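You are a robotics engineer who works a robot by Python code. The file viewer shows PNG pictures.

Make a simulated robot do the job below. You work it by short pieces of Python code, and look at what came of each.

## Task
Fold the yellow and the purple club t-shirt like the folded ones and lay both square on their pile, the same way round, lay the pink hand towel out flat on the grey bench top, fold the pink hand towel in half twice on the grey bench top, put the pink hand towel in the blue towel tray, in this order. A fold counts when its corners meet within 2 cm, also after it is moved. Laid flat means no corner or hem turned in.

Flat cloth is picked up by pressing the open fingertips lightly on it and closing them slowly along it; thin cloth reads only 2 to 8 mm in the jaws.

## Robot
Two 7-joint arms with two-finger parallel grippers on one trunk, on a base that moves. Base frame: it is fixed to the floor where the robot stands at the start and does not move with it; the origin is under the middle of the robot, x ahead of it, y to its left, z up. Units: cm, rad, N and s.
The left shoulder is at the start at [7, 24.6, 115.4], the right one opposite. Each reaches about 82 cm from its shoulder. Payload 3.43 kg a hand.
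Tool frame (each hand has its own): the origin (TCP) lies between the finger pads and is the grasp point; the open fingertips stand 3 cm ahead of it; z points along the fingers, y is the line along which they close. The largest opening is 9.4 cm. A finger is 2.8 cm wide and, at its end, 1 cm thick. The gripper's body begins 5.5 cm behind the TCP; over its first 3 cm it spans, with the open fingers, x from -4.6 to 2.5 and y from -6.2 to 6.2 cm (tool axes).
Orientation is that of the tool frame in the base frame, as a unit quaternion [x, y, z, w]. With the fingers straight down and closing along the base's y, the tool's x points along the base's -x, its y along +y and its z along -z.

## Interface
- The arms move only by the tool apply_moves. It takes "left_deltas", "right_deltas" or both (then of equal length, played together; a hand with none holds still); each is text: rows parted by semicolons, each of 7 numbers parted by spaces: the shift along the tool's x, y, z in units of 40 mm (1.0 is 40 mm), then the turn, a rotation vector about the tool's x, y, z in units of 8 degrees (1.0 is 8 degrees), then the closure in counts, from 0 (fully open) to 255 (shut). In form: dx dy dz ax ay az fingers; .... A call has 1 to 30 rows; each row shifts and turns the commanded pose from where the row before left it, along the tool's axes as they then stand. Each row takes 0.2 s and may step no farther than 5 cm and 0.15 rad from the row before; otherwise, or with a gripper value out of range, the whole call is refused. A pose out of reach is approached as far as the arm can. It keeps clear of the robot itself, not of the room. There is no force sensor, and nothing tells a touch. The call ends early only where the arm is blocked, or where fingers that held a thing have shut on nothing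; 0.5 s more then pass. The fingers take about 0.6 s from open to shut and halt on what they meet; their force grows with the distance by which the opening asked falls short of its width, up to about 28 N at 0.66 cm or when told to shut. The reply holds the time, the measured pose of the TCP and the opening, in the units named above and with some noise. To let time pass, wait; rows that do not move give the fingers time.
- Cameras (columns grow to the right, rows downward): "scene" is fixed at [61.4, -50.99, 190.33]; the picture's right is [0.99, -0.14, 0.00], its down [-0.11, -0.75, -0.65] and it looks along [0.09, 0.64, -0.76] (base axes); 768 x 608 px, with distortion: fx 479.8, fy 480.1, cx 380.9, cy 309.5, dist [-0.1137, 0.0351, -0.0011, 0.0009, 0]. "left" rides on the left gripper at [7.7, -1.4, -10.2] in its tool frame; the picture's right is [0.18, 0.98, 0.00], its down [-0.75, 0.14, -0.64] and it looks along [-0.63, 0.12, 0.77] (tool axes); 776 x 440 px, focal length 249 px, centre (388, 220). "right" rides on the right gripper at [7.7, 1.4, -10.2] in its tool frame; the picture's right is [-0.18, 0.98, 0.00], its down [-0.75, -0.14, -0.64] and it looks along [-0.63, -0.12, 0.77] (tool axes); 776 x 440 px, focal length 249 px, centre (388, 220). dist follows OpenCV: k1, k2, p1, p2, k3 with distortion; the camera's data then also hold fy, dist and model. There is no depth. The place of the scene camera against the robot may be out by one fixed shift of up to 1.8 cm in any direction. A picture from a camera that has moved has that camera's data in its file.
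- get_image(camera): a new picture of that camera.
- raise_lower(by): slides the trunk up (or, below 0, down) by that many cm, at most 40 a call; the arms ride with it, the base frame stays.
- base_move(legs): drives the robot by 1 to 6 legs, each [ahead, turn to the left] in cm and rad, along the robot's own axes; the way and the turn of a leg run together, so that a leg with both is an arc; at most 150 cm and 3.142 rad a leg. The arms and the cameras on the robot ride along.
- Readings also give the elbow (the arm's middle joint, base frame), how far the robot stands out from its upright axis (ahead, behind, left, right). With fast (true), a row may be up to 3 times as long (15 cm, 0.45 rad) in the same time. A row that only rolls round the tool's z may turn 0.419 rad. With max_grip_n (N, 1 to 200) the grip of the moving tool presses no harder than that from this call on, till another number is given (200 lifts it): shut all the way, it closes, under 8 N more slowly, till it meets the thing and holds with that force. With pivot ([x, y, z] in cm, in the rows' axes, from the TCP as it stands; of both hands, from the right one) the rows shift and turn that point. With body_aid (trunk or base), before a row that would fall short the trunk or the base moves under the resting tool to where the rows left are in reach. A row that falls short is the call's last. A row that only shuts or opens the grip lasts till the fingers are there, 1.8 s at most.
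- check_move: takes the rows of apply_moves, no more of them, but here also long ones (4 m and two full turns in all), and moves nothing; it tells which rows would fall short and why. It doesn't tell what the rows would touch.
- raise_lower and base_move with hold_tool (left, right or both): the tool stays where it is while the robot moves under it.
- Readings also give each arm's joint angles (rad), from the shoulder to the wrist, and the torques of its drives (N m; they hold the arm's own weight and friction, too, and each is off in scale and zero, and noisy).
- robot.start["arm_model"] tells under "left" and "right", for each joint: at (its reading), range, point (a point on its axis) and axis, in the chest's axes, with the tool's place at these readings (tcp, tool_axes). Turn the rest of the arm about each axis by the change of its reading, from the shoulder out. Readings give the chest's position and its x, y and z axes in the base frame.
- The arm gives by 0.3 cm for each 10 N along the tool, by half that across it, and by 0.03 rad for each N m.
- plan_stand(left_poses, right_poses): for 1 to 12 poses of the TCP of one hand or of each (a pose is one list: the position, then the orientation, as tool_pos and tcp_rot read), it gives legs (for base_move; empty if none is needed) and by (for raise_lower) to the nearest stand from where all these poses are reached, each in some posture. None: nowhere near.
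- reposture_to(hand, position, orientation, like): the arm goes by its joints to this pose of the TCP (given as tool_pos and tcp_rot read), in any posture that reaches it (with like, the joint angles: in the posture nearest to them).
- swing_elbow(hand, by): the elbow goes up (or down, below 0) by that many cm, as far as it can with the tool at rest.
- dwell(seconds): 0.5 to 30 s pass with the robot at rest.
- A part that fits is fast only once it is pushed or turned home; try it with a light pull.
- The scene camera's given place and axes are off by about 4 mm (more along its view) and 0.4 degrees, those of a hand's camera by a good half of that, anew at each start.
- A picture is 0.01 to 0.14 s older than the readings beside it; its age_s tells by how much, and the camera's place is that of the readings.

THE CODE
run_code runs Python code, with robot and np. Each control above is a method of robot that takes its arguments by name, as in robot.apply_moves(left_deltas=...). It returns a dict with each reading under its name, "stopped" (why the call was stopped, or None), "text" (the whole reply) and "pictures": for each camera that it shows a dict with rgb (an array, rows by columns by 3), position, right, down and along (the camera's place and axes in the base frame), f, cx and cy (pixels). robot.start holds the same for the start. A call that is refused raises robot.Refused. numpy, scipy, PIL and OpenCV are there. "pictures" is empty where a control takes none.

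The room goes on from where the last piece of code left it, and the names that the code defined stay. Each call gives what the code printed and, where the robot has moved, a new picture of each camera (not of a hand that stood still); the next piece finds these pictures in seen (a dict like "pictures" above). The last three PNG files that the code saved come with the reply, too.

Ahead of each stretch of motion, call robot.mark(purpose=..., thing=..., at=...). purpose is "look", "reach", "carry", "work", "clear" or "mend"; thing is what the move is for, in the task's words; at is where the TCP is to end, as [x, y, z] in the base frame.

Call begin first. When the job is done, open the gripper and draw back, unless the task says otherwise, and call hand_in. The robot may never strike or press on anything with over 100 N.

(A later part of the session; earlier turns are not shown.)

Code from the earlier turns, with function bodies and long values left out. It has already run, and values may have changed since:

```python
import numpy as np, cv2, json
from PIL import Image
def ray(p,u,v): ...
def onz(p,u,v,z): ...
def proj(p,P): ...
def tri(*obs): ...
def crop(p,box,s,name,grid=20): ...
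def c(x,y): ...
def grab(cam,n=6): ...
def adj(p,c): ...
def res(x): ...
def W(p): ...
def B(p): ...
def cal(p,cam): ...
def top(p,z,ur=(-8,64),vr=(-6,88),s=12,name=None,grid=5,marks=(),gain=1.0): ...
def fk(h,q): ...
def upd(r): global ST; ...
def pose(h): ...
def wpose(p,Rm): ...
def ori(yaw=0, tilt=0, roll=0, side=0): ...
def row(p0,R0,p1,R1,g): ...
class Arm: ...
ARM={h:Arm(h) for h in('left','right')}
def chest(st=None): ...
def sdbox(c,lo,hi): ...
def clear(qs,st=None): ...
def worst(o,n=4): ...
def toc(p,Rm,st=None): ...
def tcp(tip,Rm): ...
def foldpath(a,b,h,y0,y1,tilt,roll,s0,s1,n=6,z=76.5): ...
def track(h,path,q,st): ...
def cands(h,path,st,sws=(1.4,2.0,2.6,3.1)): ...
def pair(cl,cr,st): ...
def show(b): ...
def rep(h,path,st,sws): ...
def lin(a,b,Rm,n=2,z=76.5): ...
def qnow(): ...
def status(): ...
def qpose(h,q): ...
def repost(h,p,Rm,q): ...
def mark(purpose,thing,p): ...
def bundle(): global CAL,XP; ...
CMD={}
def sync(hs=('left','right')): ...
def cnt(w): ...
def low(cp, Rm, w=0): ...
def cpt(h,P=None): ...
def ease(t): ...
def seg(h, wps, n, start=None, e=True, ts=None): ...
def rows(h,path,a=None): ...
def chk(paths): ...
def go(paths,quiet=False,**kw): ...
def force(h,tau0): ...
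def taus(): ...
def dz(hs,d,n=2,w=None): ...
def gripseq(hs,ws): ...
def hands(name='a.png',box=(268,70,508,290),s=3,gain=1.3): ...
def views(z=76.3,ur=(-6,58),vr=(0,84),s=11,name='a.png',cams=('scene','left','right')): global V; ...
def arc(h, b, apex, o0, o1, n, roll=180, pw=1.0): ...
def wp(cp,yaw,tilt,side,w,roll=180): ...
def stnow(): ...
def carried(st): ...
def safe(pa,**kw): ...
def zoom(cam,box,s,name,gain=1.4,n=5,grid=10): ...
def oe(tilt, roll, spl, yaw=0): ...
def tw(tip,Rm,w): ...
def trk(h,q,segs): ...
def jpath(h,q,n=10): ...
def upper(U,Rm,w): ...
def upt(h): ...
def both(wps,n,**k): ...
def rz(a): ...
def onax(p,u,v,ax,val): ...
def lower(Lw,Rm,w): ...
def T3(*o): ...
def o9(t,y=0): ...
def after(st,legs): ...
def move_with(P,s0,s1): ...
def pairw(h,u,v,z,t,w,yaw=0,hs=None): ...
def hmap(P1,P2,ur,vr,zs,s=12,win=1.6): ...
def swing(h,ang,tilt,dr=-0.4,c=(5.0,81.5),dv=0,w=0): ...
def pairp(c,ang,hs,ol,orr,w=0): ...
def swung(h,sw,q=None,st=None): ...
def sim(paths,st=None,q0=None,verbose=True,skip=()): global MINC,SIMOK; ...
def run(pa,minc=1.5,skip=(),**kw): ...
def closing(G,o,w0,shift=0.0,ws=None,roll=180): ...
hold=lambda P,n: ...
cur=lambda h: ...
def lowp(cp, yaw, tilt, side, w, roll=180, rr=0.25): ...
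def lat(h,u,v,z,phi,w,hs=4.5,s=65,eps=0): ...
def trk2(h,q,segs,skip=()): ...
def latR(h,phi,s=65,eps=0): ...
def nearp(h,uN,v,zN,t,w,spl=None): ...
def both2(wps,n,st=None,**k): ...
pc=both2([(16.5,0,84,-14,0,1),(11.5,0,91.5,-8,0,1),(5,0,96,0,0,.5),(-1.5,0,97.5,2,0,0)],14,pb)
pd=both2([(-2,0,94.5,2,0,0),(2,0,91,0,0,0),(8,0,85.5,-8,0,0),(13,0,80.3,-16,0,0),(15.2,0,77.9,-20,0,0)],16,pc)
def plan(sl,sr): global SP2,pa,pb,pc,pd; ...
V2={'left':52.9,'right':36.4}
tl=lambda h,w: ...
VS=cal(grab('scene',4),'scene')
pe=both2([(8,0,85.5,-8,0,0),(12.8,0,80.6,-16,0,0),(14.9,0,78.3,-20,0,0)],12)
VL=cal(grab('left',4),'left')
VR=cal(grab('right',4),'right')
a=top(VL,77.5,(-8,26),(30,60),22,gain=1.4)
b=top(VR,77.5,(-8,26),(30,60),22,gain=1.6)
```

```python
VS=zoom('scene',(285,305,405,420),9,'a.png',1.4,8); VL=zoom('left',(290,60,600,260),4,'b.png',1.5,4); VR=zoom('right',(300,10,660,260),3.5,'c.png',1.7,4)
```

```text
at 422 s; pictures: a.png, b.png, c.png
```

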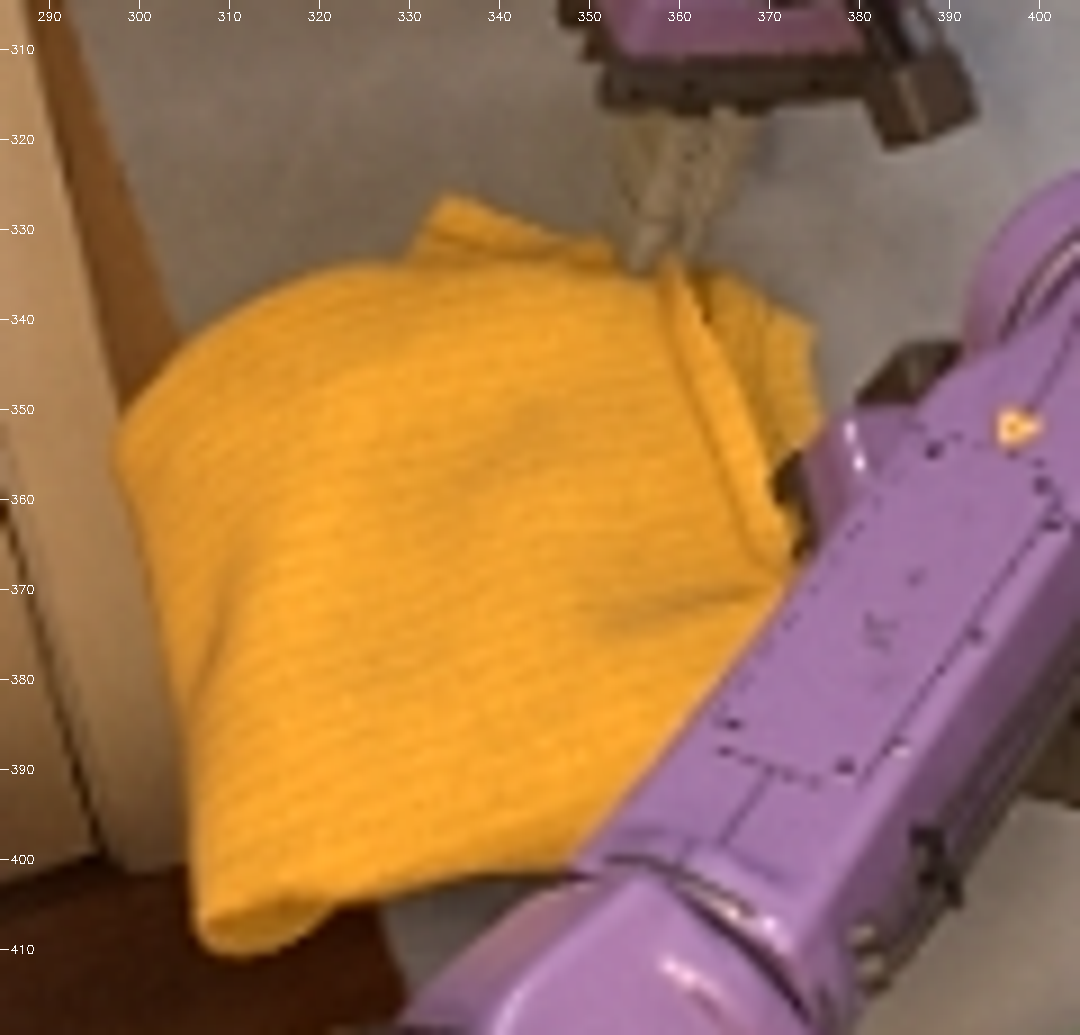

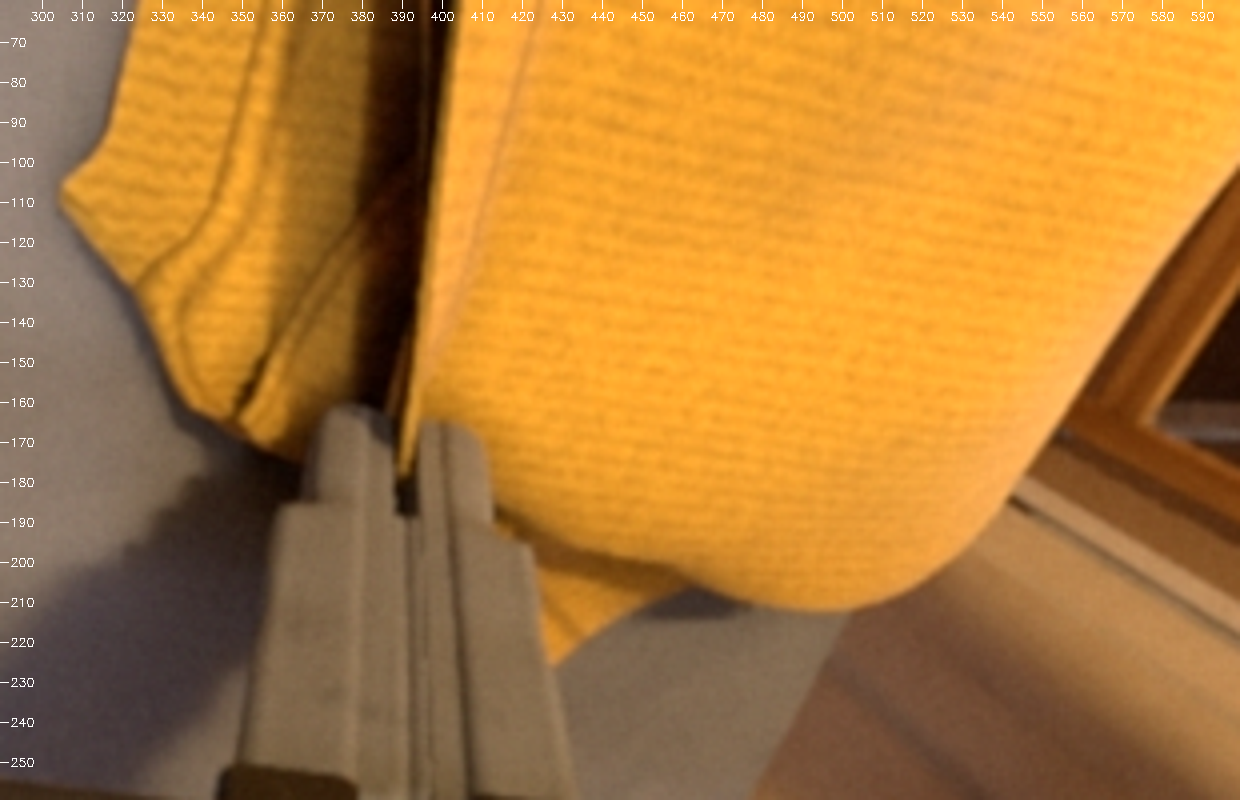

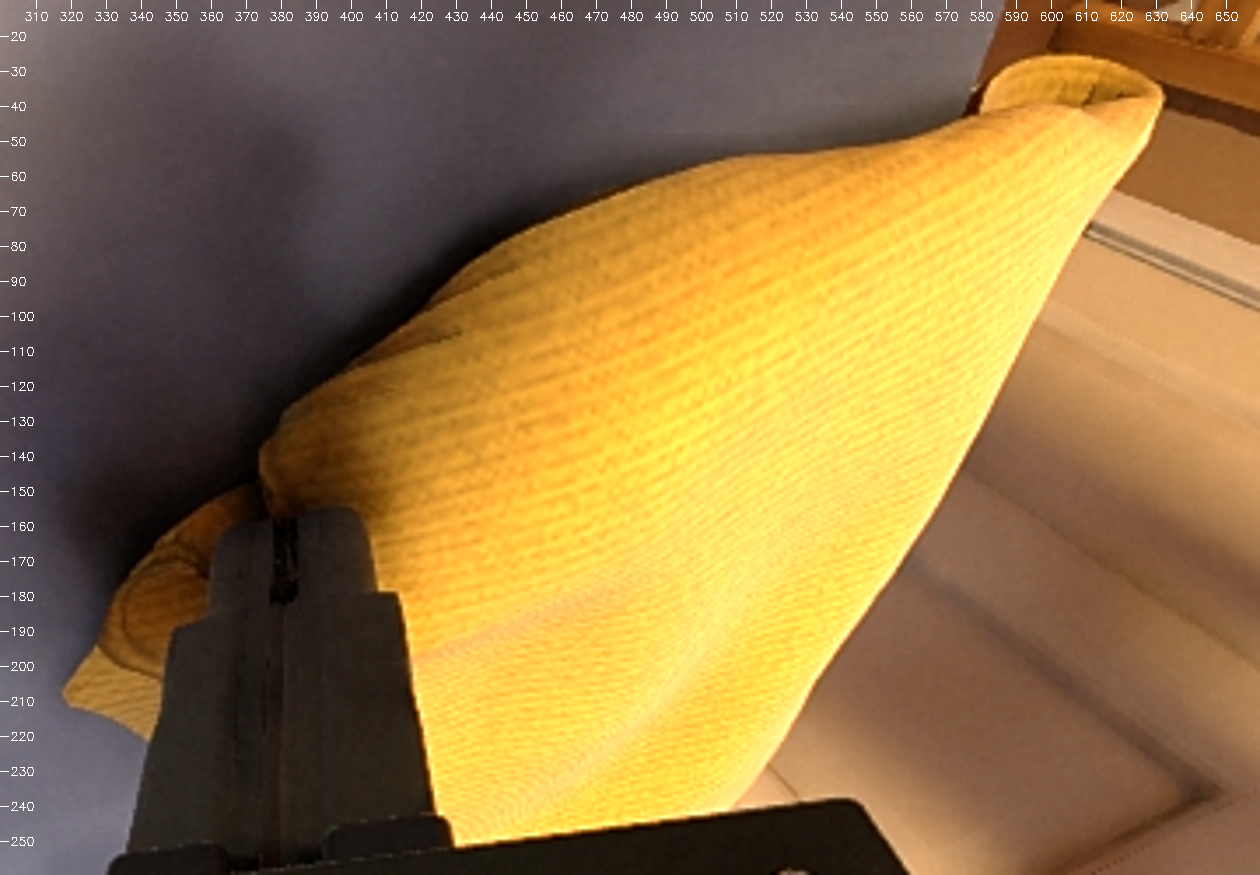

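```python
def lowe(cp,t,spl,w,rr=.25,roll=-90):
    Rm=oe(t,roll,spl); dzl=abs(Rm[2,0])*(1.4-rr)+abs(Rm[2,1])*(w/2+1-rr)+rr*(1-abs(Rm[2,2]))
    return tw([cp[0],cp[1],cp[2]+dzl],Rm,w)
V3={'left':51.2,'right':37.3}; SP3={'left':-6,'right':10}
s0=stnow(); s1=after(s0,[[8,0]])
pa={h:seg(h,[lowe([15.2,V3[h],76.5],0,SP3[h],0),lowe([24,V3[h]-.3,76.45],28,SP3[h],0)],14,ts=[0,.4,1]) for h in ARM}
q1=sim(pa,skip=('bench',))
st_={h:move_with(pa[h][-1],s0,s1) for h in ARM}
pb={h:seg(h,[lowe([42.5,V3[h],76.45],48,SP3[h],0)],9,start=st_[h]) for h in ARM}
q2=sim(pb,s1,q1,skip=('bench',))
pc={h:seg(h,[tw([u,V2[h],z],oe(t,-90,SP3[h]),0) for u,z,t in[(39,85,52),(28,92,45),(14,89,38),(5,82,32),(1.0,77.6,30)]],24,start=pb[h][-1]) for h in ARM}
q3=sim(pc,s1,q2,skip=('bench',))
```

```text
sim 14 err {'left': 0, 'right': 0} lim {'left': (0.22, 2), 'right': (0.45, 2)} step {'left': [1.3, 0.08], 'right': [1.3, 0.081]} dq {'left': 0.15, 'right': 0.08} 
    [('arms', 1.8, 'cam/box@9'), ('l:shelf', 5.8, 'wrist@0'), ('r:shelf', 6.4, 'wrist@0'), ('r:pile', 6.7, 'cam@13'), ('r:tray', 10.3, 'wrist@0')] 
    {'left': [1.93, -0.11, 0.1, 1.34, 0.36, -0.11, 1.29], 'right': [0.88, 0.17, 2.04, 1.19, 0.14, 1.36, 2.15]}
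sim 9 err {'left': 0.01, 'right': 0.01} lim {'left': (0.3, 2), 'right': (0.39, 2)} step {'left': [1.4, 0.051], 'right': [1.4, 0.051]} dq {'left': 0.06, 'right': 0.08} 
    [('arms', 2.0, 'cam/box@8'), ('r:pile', 6.0, 'cam@5'), ('l:shelf', 7.6, 'fa3@2'), ('r:shelf', 8.1, 'wrist@0'), ('r:tray', 13.3, 'wrist@0')] 
    {'left': [1.64, -0.05, 0.22, 0.92, 0.2, 0.13, 1.14], 'right': [0.93, -0.01, 2.11, 0.75, -0.03, 0.83, 2.31]}
sim 24 err {'left': 0, 'right': 0} lim {'left': (0.0, 4), 'right': (0.28, 4)} step {'left': [3.0, 0.026], 'right': [3.0, 0.026]} dq {'left': 0.12, 'right': 0.11} 
    [('arms', 2.4, 'cam/box@0'), ('r:shelf', 4.3, 'body-@8'), ('l:shelf', 4.4, 'body-@8'), ('r:chest', 4.7, 'wrist@23'), ('r:pile', 6.4, 'cam@0')] 
    {'left': [2.13, 0.17, 0.18, 2.5, -0.22, 1.01, 1.03], 'right': [0.67, 0.47, 1.57, 2.22, -0.51, 1.97, 2.59]}
at 422 s; pictures: none, as the robot has not moved
```

```python
SP3={'left':-7,'right':12}
pa={h:seg(h,[lowe([15.2,V3[h],76.55],0,SP3[h],0),lowe([24,V3[h]-.3,76.5],28,SP3[h],0)],14,ts=[0,.4,1]) for h in ARM}
mark('mend','yellow club t-shirt',[42.5,37.3,78])
run(pa,skip=('bench',))
VS=cal(grab('scene',3),'scene'); top(VS,77,(-12,50),(20,70),16,'a.png',gain=1.3)
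```

```text
sim 14 err {'left': 0, 'right': 0} lim {'left': (0.23, 2), 'right': (0.45, 2)} step {'left': [1.3, 0.08], 'right': [1.3, 0.08]} dq {'left': 0.15, 'right': 0.08} 
    [('arms', 2.5, 'cam/box@9'), ('l:shelf', 5.8, 'wrist@0'), ('r:pile', 6.3, 'cam@13'), ('r:shelf', 6.4, 'wrist@0'), ('r:tray', 10.3, 'wrist@0')] 
    {'left': [1.92, -0.08, 0.12, 1.34, 0.37, -0.11, 1.25], 'right': [0.86, 0.18, 2.07, 1.21, 0.16, 1.33, 2.13]}
err {'left': ([-0.08, -0.05, 0.22], 0.005), 'right': ([-0.15, 0.02, 0.25], 0.002)}
t 425.4 stopped None chest [-40.2  31.6 115.3] 4.9
  left tip [23.93 50.85 77.24] z [ 0.47 -0.12 -0.87] grip 0.22 q [ 1.93 -0.08  0.12  1.35  0.36 -0.1   1.25] sw 3.09 elb [ -7.  56. 123.]
  right tip [23.85 37.02 77.35] z [ 0.46  0.21 -0.86] grip 0.24 q [0.86 0.18 2.08 1.22 0.15 1.34 2.12] sw 0.99 elb [-8.  7. 98.]
   [('arms', 2.7, 'cam/box'), ('l:bench', 6.2, 'body+'), ('r:bench', 6.4, 'body+'), ('r:pile', 6.5, 'cam'), ('l:shelf', 13.5, 'wrist')]
at 425 s; pictures: scene, right, left, a.png
```

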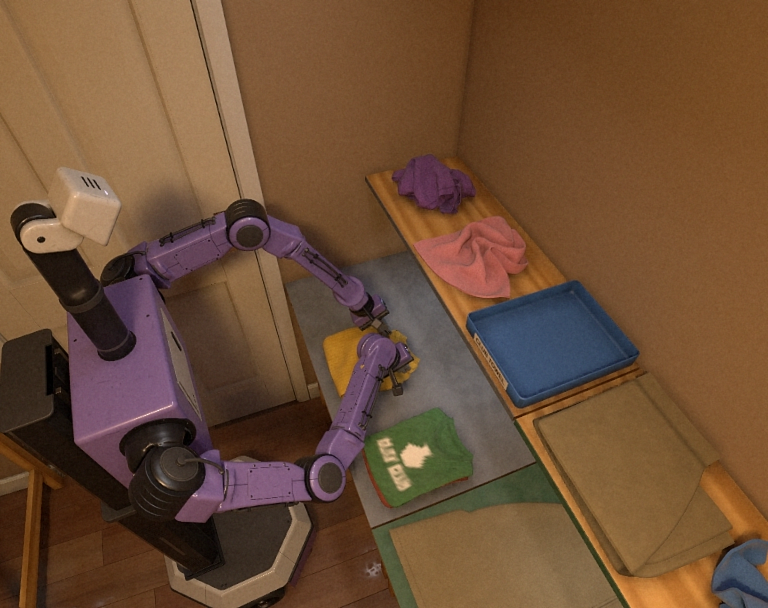

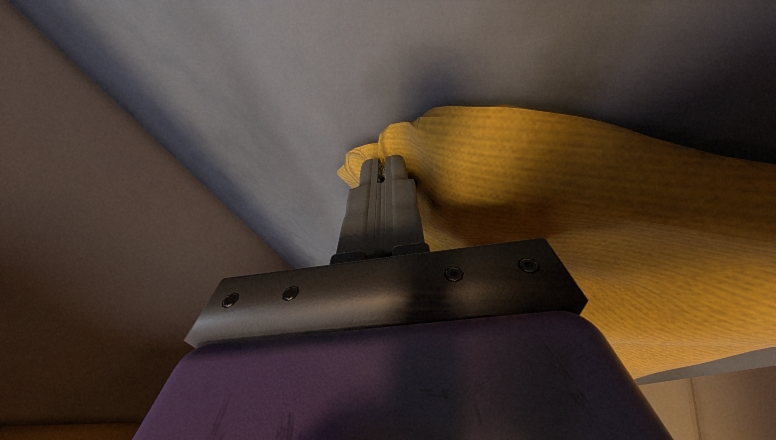

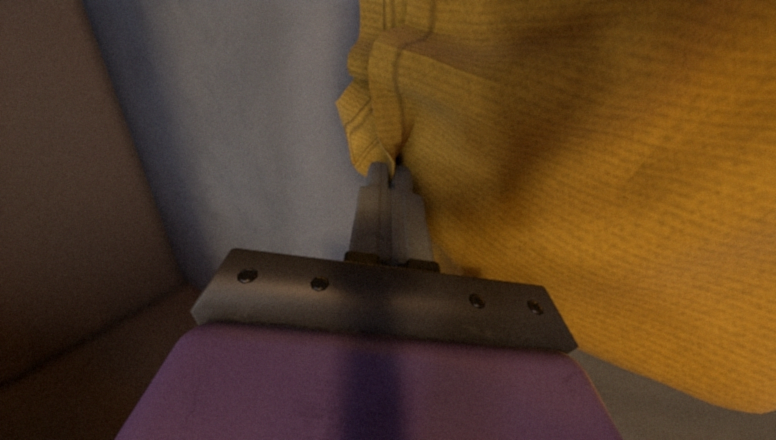

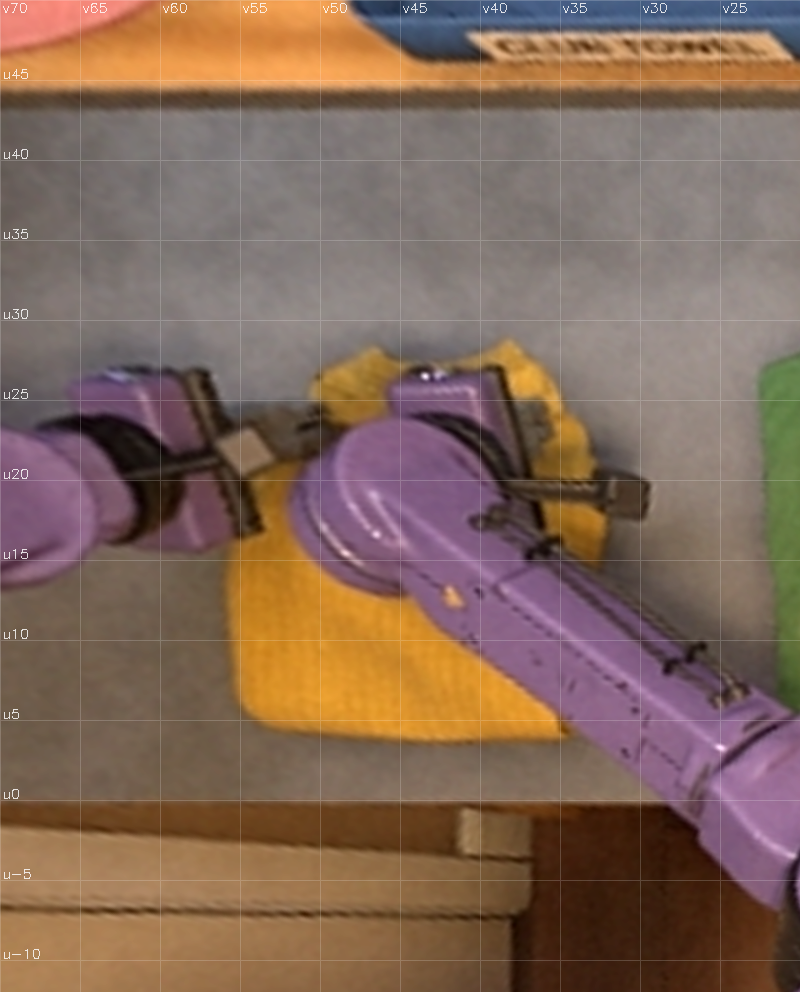

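```python
upd(robot.base_move(legs=[[8,0]])); upd(robot.dwell(seconds=0.5))
for h in ARM: CMD[h]=move_with((*CMD[h],0),s0,stnow())[:2]
pb={h:seg(h,[lowe([42.5,{'left':52.6,'right':36.8}[h],76.55],42,SP3[h],0)],9) for h in ARM}
pc={h:pb[h]+seg(h,[tw([u,V2[h],z],oe(t,-90,SP3[h]),0) for u,z,t in[(39.5,83,50),(32,89,48),(23,91,38)]],12,start=pb[h][-1]) for h in ARM}
run(pc,skip=('bench',))
VS=cal(grab('scene',3),'scene'); top(VS,77,(-12,50),(20,70),16,'a.png',gain=1.3)
```

```text
sim 21 err {'left': 0.01, 'right': 0.01} lim {'left': (0.32, 2), 'right': (0.39, 2)} step {'left': [3.4, 0.045], 'right': [3.4, 0.046]} dq {'left': 0.16, 'right': 0.15} 
    [('arms', 2.8, 'cam/box@0'), ('r:pile', 5.9, 'cam@4'), ('r:shelf', 6.0, 'wrist@13'), ('l:shelf', 6.0, 'wrist@13'), ('l:frame', 10.2, 'elbow@15')] 
    {'left': [2.48, 0.15, 0.22, 2.05, 0.28, 0.26, 1.02], 'right': [0.91, 0.43, 2.02, 1.91, -0.1, 1.79, 2.23]}
err {'left': ([-0.08, 0.02, 0.02], 0.009), 'right': ([-0.07, 0.05, 0.12], 0.002)}
t 431.8 stopped None chest [-32.1  32.3 115.4] 4.9
  left tip [22.94 52.91 91.04] z [ 0.62 -0.13 -0.78] grip 0.22 q [2.48 0.16 0.22 2.06 0.26 0.27 1.02] sw 2.92 elb [ -8.  63. 136.]
  right tip [22.92 36.45 91.11] z [ 0.6   0.21 -0.77] grip 0.24 q [ 0.92  0.43  2.01  1.92 -0.09  1.78  2.24] sw 1.15 elb [  0.   1. 100.]
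   [('arms', 5.2, 'cam/box'), ('r:shelf', 8.7, 'body-'), ('l:shelf', 8.8, 'body-'), ('l:frame', 11.2, 'elbow'), ('l:wall', 13.1, 'elbow')]
at 432 s; pictures: scene, right, left, a.png
```

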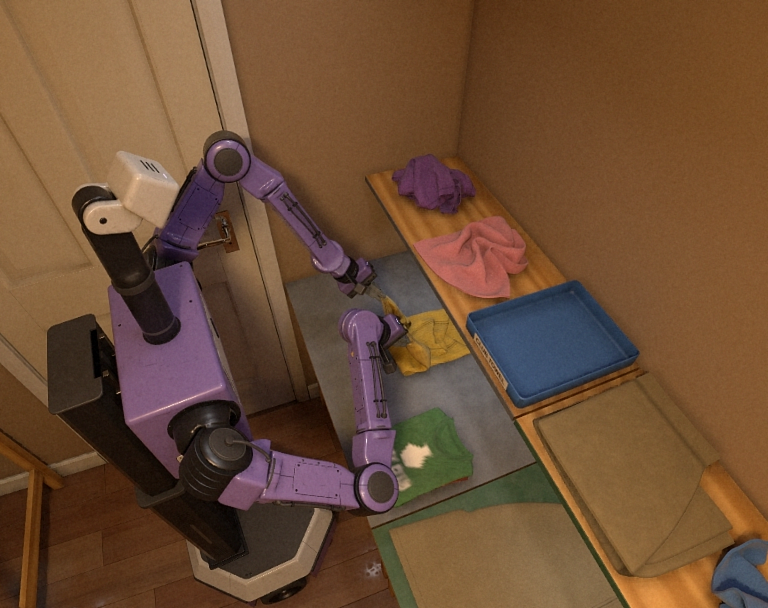

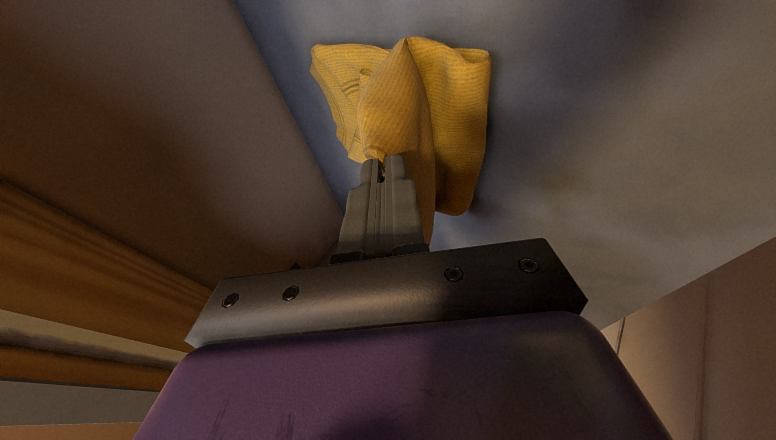

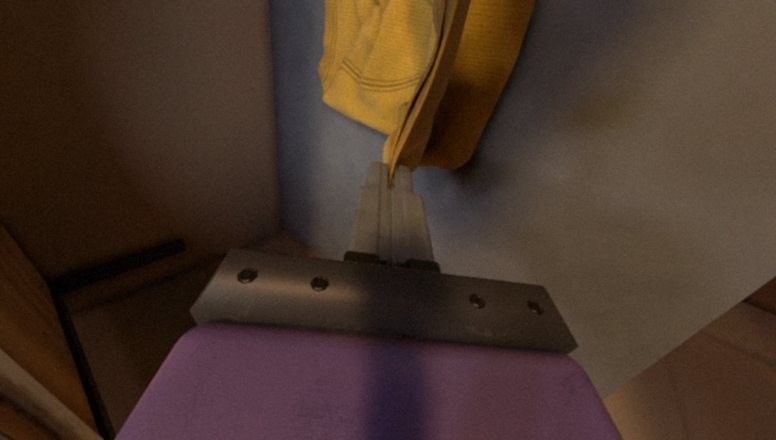

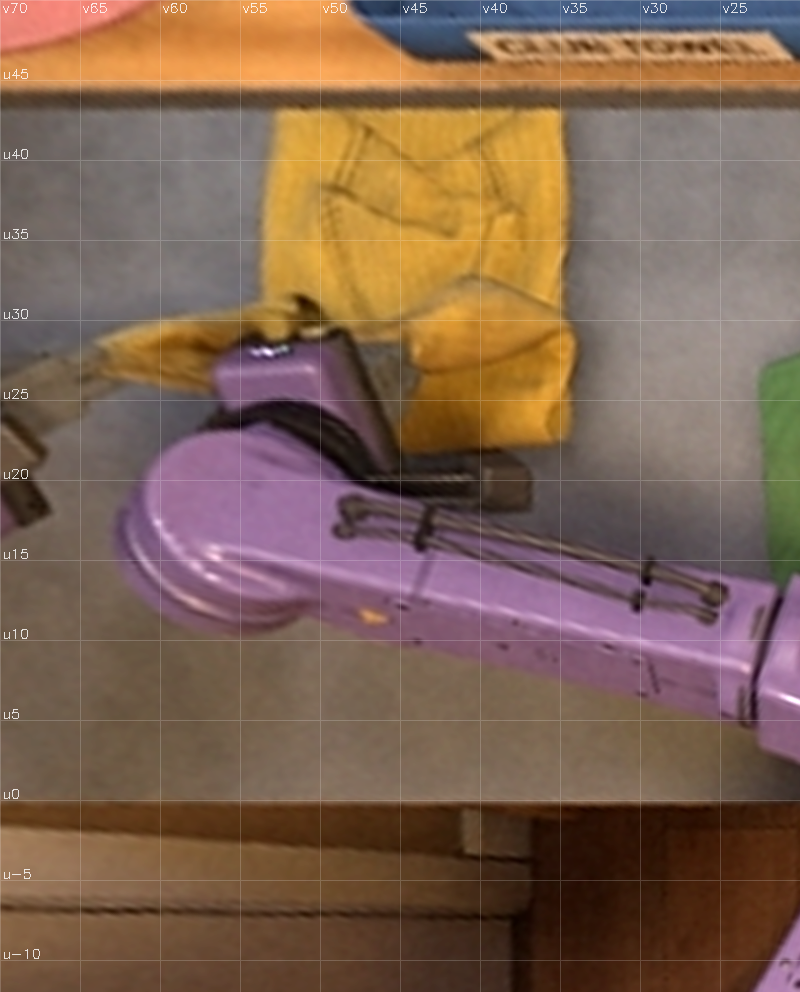

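```python
upd(robot.base_move(legs=[[-8,0]])); upd(robot.dwell(seconds=0.5)); sync()
pc={h:seg(h,[tw([u,V2[h],z],oe(t,-90,SP3[h]),0) for u,z,t in[(7,85,36),(1.2,78,34)]],10) for h in ARM}
run(pc,skip=('bench',))
VS=cal(grab('scene',4),'scene'); top(VS,77,(-12,50),(20,70),16,'a.png',gain=1.3)
```

```text
sim 10 err {'left': 0, 'right': 0} lim {'left': (0.2, 4), 'right': (0.43, 4)} step {'left': [2.4, 0.011], 'right': [2.5, 0.009]} dq {'left': 0.08, 'right': 0.04} 
    [('arms', 5.3, 'cam/box@9'), ('l:frame', 7.3, 'elbow@9'), ('l:wall', 9.2, 'elbow@9'), ('l:handle', 10.1, 'fa1@9'), ('r:pile', 10.9, 'cam@9')] 
    {'left': [2.13, 0.3, 0.21, 2.31, -0.16, 0.83, 0.94], 'right': [0.64, 0.48, 1.75, 2.08, -0.4, 1.75, 2.52]}
err {'left': ([0.01, 0.01, 0.03], 0.005), 'right': ([-0.06, 0.02, 0.04], 0.004)}
t 437.2 stopped None chest [-40.1  31.6 115.4] 4.9
  left tip [ 1.22 52.91 78.04] z [ 0.56 -0.12 -0.82] grip 0.22 q [ 2.13  0.3   0.21  2.31 -0.16  0.83  0.94] sw 2.75 elb [-11.  67. 128.]
  right tip [ 1.15 36.41 78.04] z [ 0.55  0.2  -0.81] grip 0.24 q [ 0.65  0.48  1.74  2.08 -0.39  1.75  2.52] sw 1.11 elb [-13.  -2.  94.]
   [('arms', 5.2, 'cam/box'), ('l:frame', 7.3, 'elbow'), ('l:bench', 8.6, 'body+'), ('r:bench', 8.9, 'body+'), ('l:wall', 9.2, 'elbow')]
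at 437 s; pictures: scene, right, left, a.png
```

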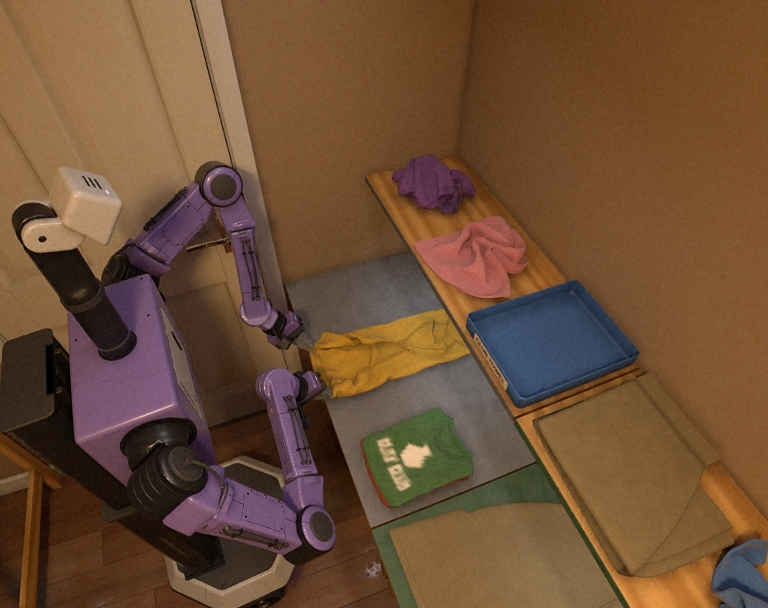

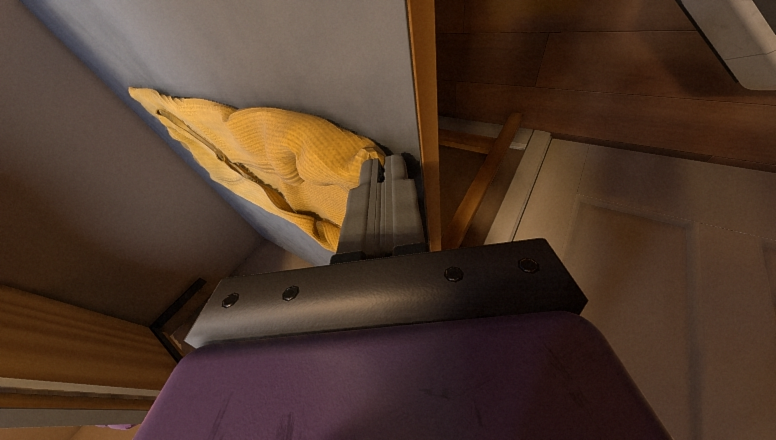

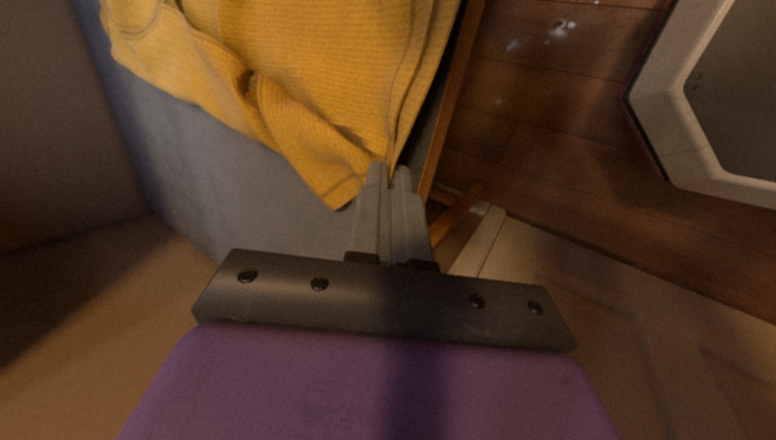

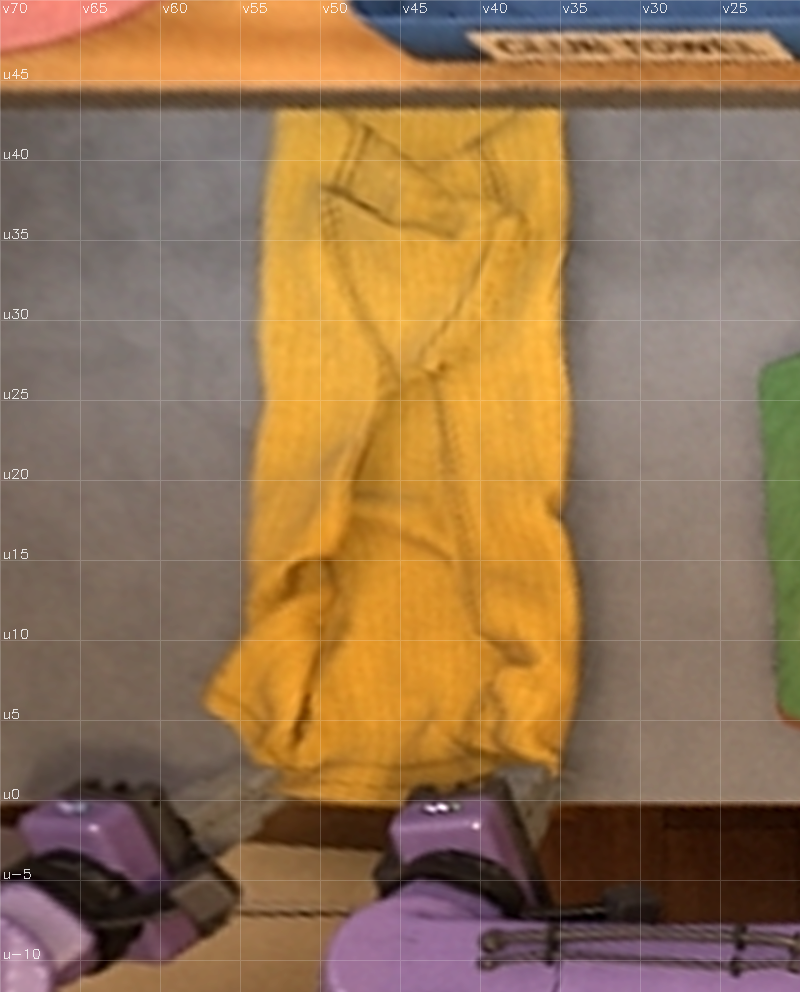

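```python
pa={h:seg(h,[tw([-2.0,V2[h],77.0],oe(36,-90,SP3[h]),0)],5) for h in ARM}
for h in ARM: pa[h]+=[(*pa[h][-1][:2],1.6),(*pa[h][-1][:2],2.4)]
pb={'left':pa['left']+seg('left',[tw([-4.2,53.2,78.6],oe(32,-90,-7),2.6),wp([0,57,86],0,15,0,3.6)],18,start=pa['left'][-1],ts=[0,.2,1]),
    'right':pa['right']+seg('right',[tw([-4.2,36.2,78.6],oe(32,-90,12),2.6),wp([0,34,86],0,15,5,3.6)],18,start=pa['right'][-1],ts=[0,.2,1])}
q1=sim(pb,skip=('bench',))
```

```text
sim 25 err {'left': 0.01, 'right': 0.01} lim {'left': (0.02, 4), 'right': (0.27, 4)} step {'left': [1.1, 0.148], 'right': [1.1, 0.14]} dq {'left': 0.14, 'right': 0.13} 
    [('l:wall', 1.9, 'elbow@24'), ('l:frame', 3.7, 'elbow@17'), ('arms', 5.3, 'cam/box@0'), ('r:chest', 6.8, 'wrist@10'), ('l:handle', 9.5, 'fa1@4')] 
    {'left': [2.46, 0.62, 0.33, 2.28, 1.29, 0.7, 1.11], 'right': [1.25, 0.5, 1.62, 2.08, 0.41, 1.87, 1.06]}
at 437 s; pictures: none, as the robot has not moved
```

```python
pb={h:pa[h]+seg(h,[tw([-4.0,V2[h],79.0],oe(28,-90,SP3[h]*.6),2.6)],3,start=pa[h][-1],e=False) for h in ARM}
mark('mend','yellow club t-shirt',pb['right'][-1][0])
run(pb,skip=('bench',))
VS=zoom('scene',(295,300,415,410),9,'a.png',1.4,8); top(VS,76.6,(-8,32),(28,64),26,'b.png',gain=1.3)
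VL=cal(grab('left',4),'left'); VR=cal(grab('right',4),'right')
```

```text
sim 10 err {'left': 0.01, 'right': 0} lim {'left': (0.06, 4), 'right': (0.37, 4)} step {'left': [0.9, 0.049], 'right': [0.9, 0.054]} dq {'left': 0.1, 'right': 0.09} 
    [('arms', 3.4, 'cam/box@9'), ('l:frame', 7.0, 'elbow@4'), ('r:chest', 7.8, 'wrist@4'), ('l:wall', 8.9, 'elbow@4'), ('l:handle', 9.5, 'fa1@4')] 
    {'left': [2.22, 0.25, 0.21, 2.45, -0.01, 0.82, 0.91], 'right': [0.7, 0.41, 1.68, 2.14, -0.43, 2.04, 2.47]}
err {'left': ([0.03, -0.03, 0.01], 0.003), 'right': ([-0.04, -0.02, 0.05], 0.005)}
t 445.3 stopped None chest [-40.1  31.6 115.4] 4.9
  left tip [-3.97 52.87 79.01] z [ 0.47 -0.07 -0.88] grip 2.73 q [ 2.21  0.26  0.21  2.45 -0.    0.82  0.91] sw 2.79 elb [-12.  66. 130.]
  right tip [-4.04 36.37 79.05] z [ 0.47  0.12 -0.88] grip 2.44 q [ 0.69  0.41  1.68  2.14 -0.44  2.05  2.47] sw 1.11 elb [-12.   0.  94.]
   [('arms', 3.4, 'cam/box'), ('r:chest', 8.3, 'wrist'), ('l:frame', 8.7, 'elbow'), ('l:wall', 10.6, 'elbow'), ('l:chest', 10.8, 'wrist')]
at 445 s; pictures: scene, right, left, a.png, b.png
```

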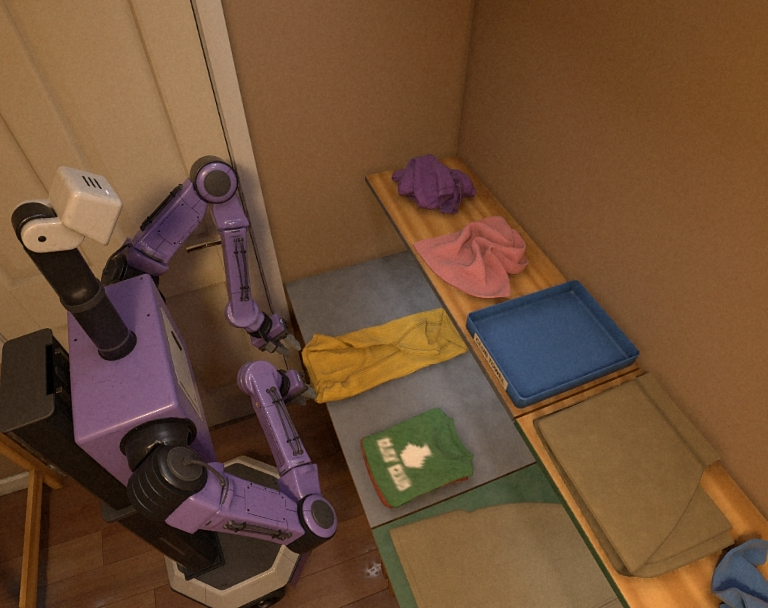

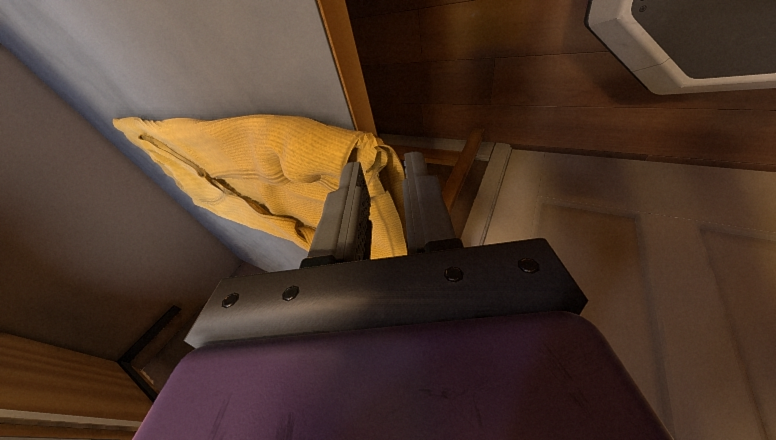

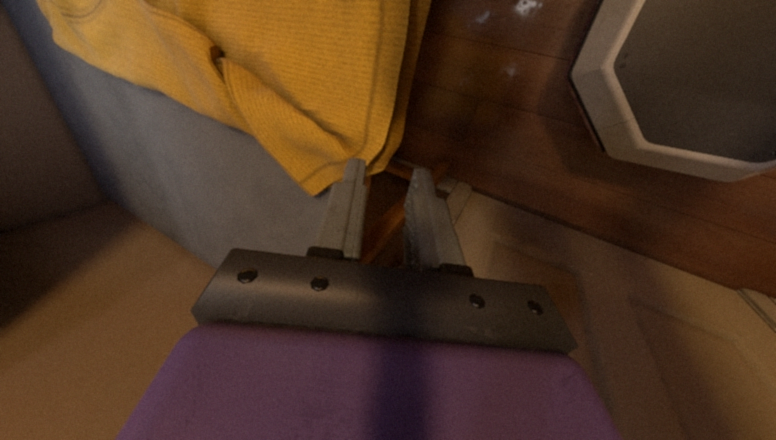

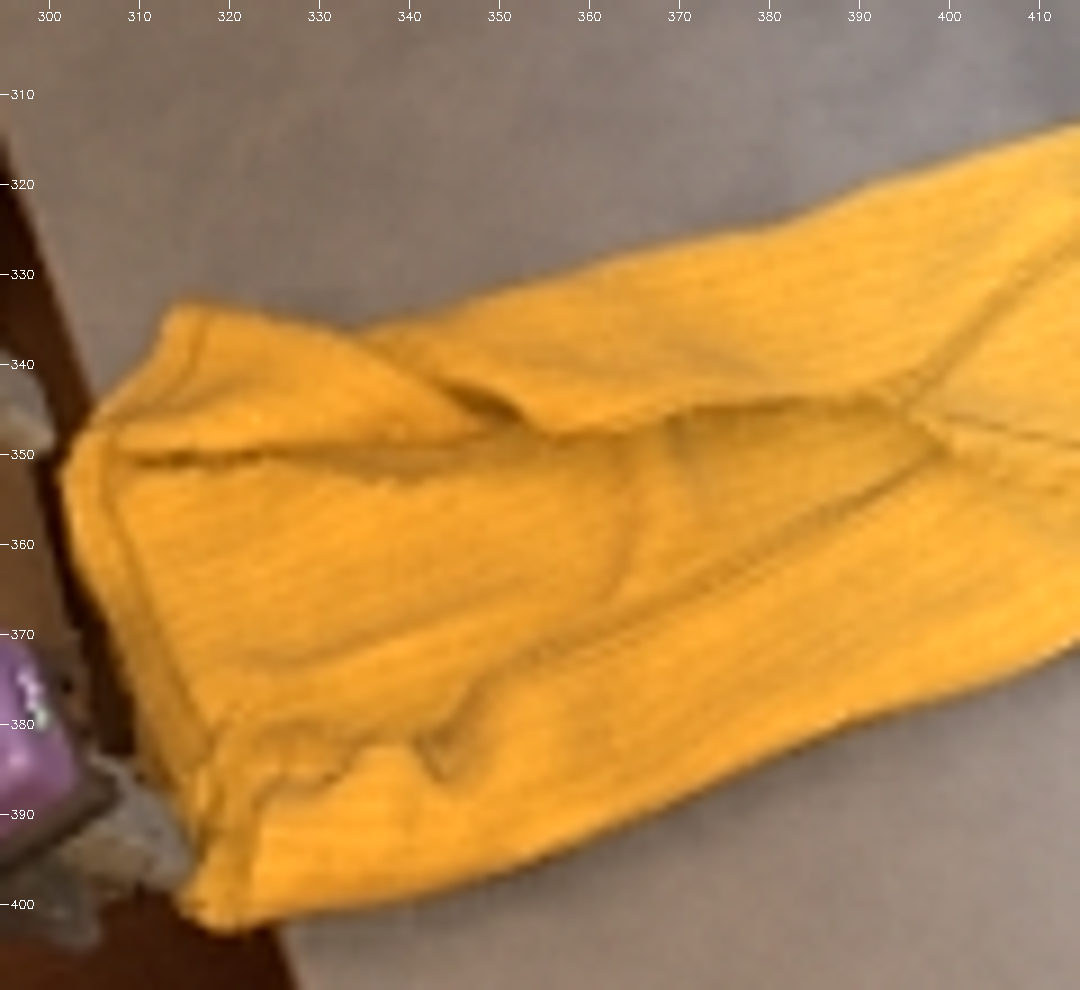

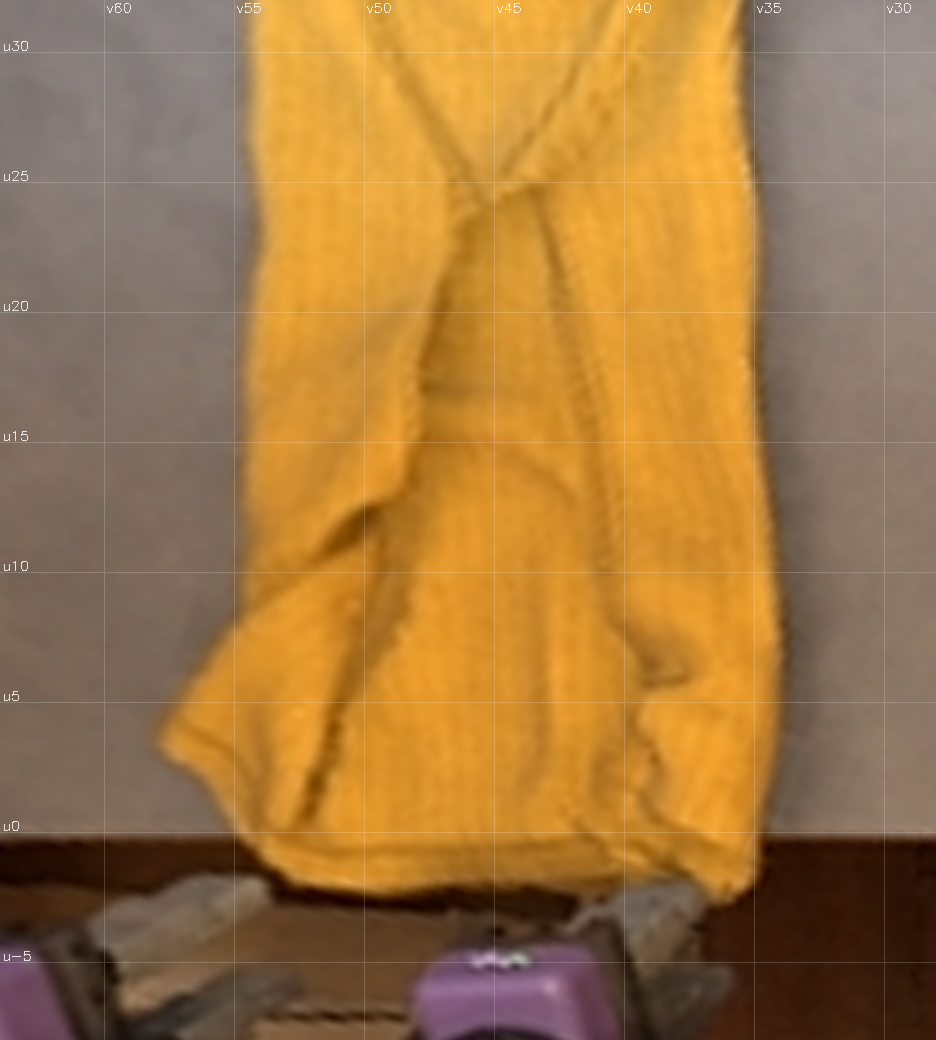

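```python
print(swung('left',3.1), swung('left',3.3))
q0=qnow(); q0['left']=swung('left',3.15)[0]
for side in(0,10):
  pb={'left':seg('left',[wp([1,56.5,84.5],0,8,side,3.6)],16),'right':seg('right',[wp([1,37,84.5],0,12,8,3.6)],16)}
  q1=sim(pb,skip=('bench',)); q1=sim(pb,None,q0,skip=('bench',))
```

```text
(array([ 2.26723517, -0.04884277,  0.14371555,  2.45000255, -0.17647886,  0.78282229,  1.35031686]), 1.7, 0.0) (array([ 2.29229108, -0.24369244,  0.10960455,  2.45000301, -0.30115742,  0.78993336,  1.62867379]), 1.7, 0.0)
sim 16 err {'left': 0, 'right': 0.01} lim {'left': (0.07, 4), 'right': (0.37, 4)} step {'left': [0.8, 0.133], 'right': [0.8, 0.126]} dq {'left': 0.18, 'right': 0.12} 
    [('arms', 3.6, 'cam/box@0'), ('l:frame', 5.6, 'elbow@15'), ('l:wall', 6.3, 'elbow@15'), ('r:chest', 8.7, 'wrist@0'), ('l:chest', 11.1, 'wrist@0')] 
    {'left': [2.4, 0.43, 0.31, 2.13, 1.71, 0.6, 0.86], 'right': [1.17, 0.43, 1.67, 1.95, 0.43, 1.81, 1.02]}
sim 16 err {'left': 0.01, 'right': 0.01} lim {'left': (0.06, 2), 'right': (0.37, 4)} step {'left': [0.8, 0.133], 'right': [0.8, 0.126]} dq {'left': 0.13, 'right': 0.12} 
    [('arms', 3.6, 'cam/box@0'), ('r:chest', 8.7, 'wrist@0'), ('l:chest', 11.1, 'wrist@0'), ('r:pile', 13.9, 'cam@5'), ('l:handle', 15.1, 'body-@15')] 
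    {'left': [2.5, -0.34, -0.05, 2.13, 1.06, -0.41, 2.44], 'right': [1.17, 0.43, 1.67, 1.95, 0.43, 1.81, 1.02]}
sim 16 err {'left': 0.01, 'right': 0.01} lim {'left': (0.07, 4), 'right': (0.37, 4)} step {'left': [0.8, 0.13], 'right': [0.8, 0.126]} dq {'left': 0.14, 'right': 0.12} 
    [('arms', 3.6, 'cam/box@0'), ('l:frame', 6.3, 'elbow@15'), ('l:wall', 7.7, 'elbow@15'), ('r:chest', 8.7, 'wrist@0'), ('l:chest', 11.0, 'wrist@0')] 
    {'left': [2.34, 0.39, 0.42, 2.12, 1.48, 0.84, 0.99], 'right': [1.17, 0.43, 1.67, 1.95, 0.43, 1.81, 1.02]}
sim 16 err {'left': 0.25, 'right': 0.01} lim {'left': (0.0, 2), 'right': (0.37, 4)} step {'left': [0.8, 0.13], 'right': [0.8, 0.126]} dq {'left': 0.78, 'right': 0.12} 
    [('arms', 3.6, 'cam/box@0'), ('r:chest', 8.7, 'wrist@0'), ('l:chest', 11.0, 'wrist@0'), ('r:pile', 13.9, 'cam@5'), ('l:handle', 15.7, 'wrist@0')] 
    {'left': [2.52, -0.4, 0.04, 2.12, 0.5, -0.3, 3.0], 'right': [1.17, 0.43, 1.67, 1.95, 0.43, 1.81, 1.02]}
at 445 s; pictures: none, as the robot has not moved
```

```python
pb={'left':seg('left',[wp([1,56.5,84],0,8,10,3.6)],16),'right':seg('right',[wp([1,37,84],0,12,8,3.6)],16)}
mark('mend','yellow club t-shirt',[1,37,86])
run(pb,skip=('bench',))
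VL=cal(grab('left',4),'left'); VR=cal(grab('right',4),'right')
a=top(VL,76.6,(-6,24),(42,66),28,gain=1.4); b=top(VR,76.6,(-6,24),(28,52),28,gain=1.6)
Image.fromarray(np.hstack([a,b])).save('a.png')
```

```text
sim 16 err {'left': 0.01, 'right': 0.01} lim {'left': (0.07, 4), 'right': (0.37, 4)} step {'left': [0.8, 0.13], 'right': [0.7, 0.126]} dq {'left': 0.14, 'right': 0.12} 
    [('arms', 3.6, 'cam/box@0'), ('l:frame', 6.2, 'elbow@15'), ('l:wall', 7.6, 'elbow@15'), ('r:chest', 8.7, 'wrist@0'), ('l:chest', 11.0, 'wrist@0')] 
    {'left': [2.32, 0.39, 0.42, 2.11, 1.46, 0.84, 1.01], 'right': [1.16, 0.43, 1.67, 1.95, 0.42, 1.8, 1.02]}
err {'left': ([-0.02, 0.0, -0.03], 0.003), 'right': ([-0.03, 0.06, 0.08], 0.004)}
t 448.9 stopped None chest [-40.   31.6 115.4] 4.9
  left tip [ 2.37 56.46 84.16] z [ 0.14  0.17 -0.98] grip 3.63 q [2.31 0.41 0.43 2.12 1.44 0.87 1.01] sw 2.59 elb [-14.  69. 132.]
  right tip [ 2.33 37.02 84.36] z [ 0.21  0.14 -0.97] grip 3.64 q [1.16 0.43 1.67 1.95 0.42 1.81 1.02] sw 1.45 elb [ -5.   1. 105.]
   [('l:frame', 5.6, 'elbow'), ('arms', 6.6, 'body+/body-'), ('l:wall', 7.0, 'elbow'), ('l:handle', 14.3, 'fa1'), ('l:bench', 15.1, 'body+')]
at 449 s; pictures: scene, right, left, a.png
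```

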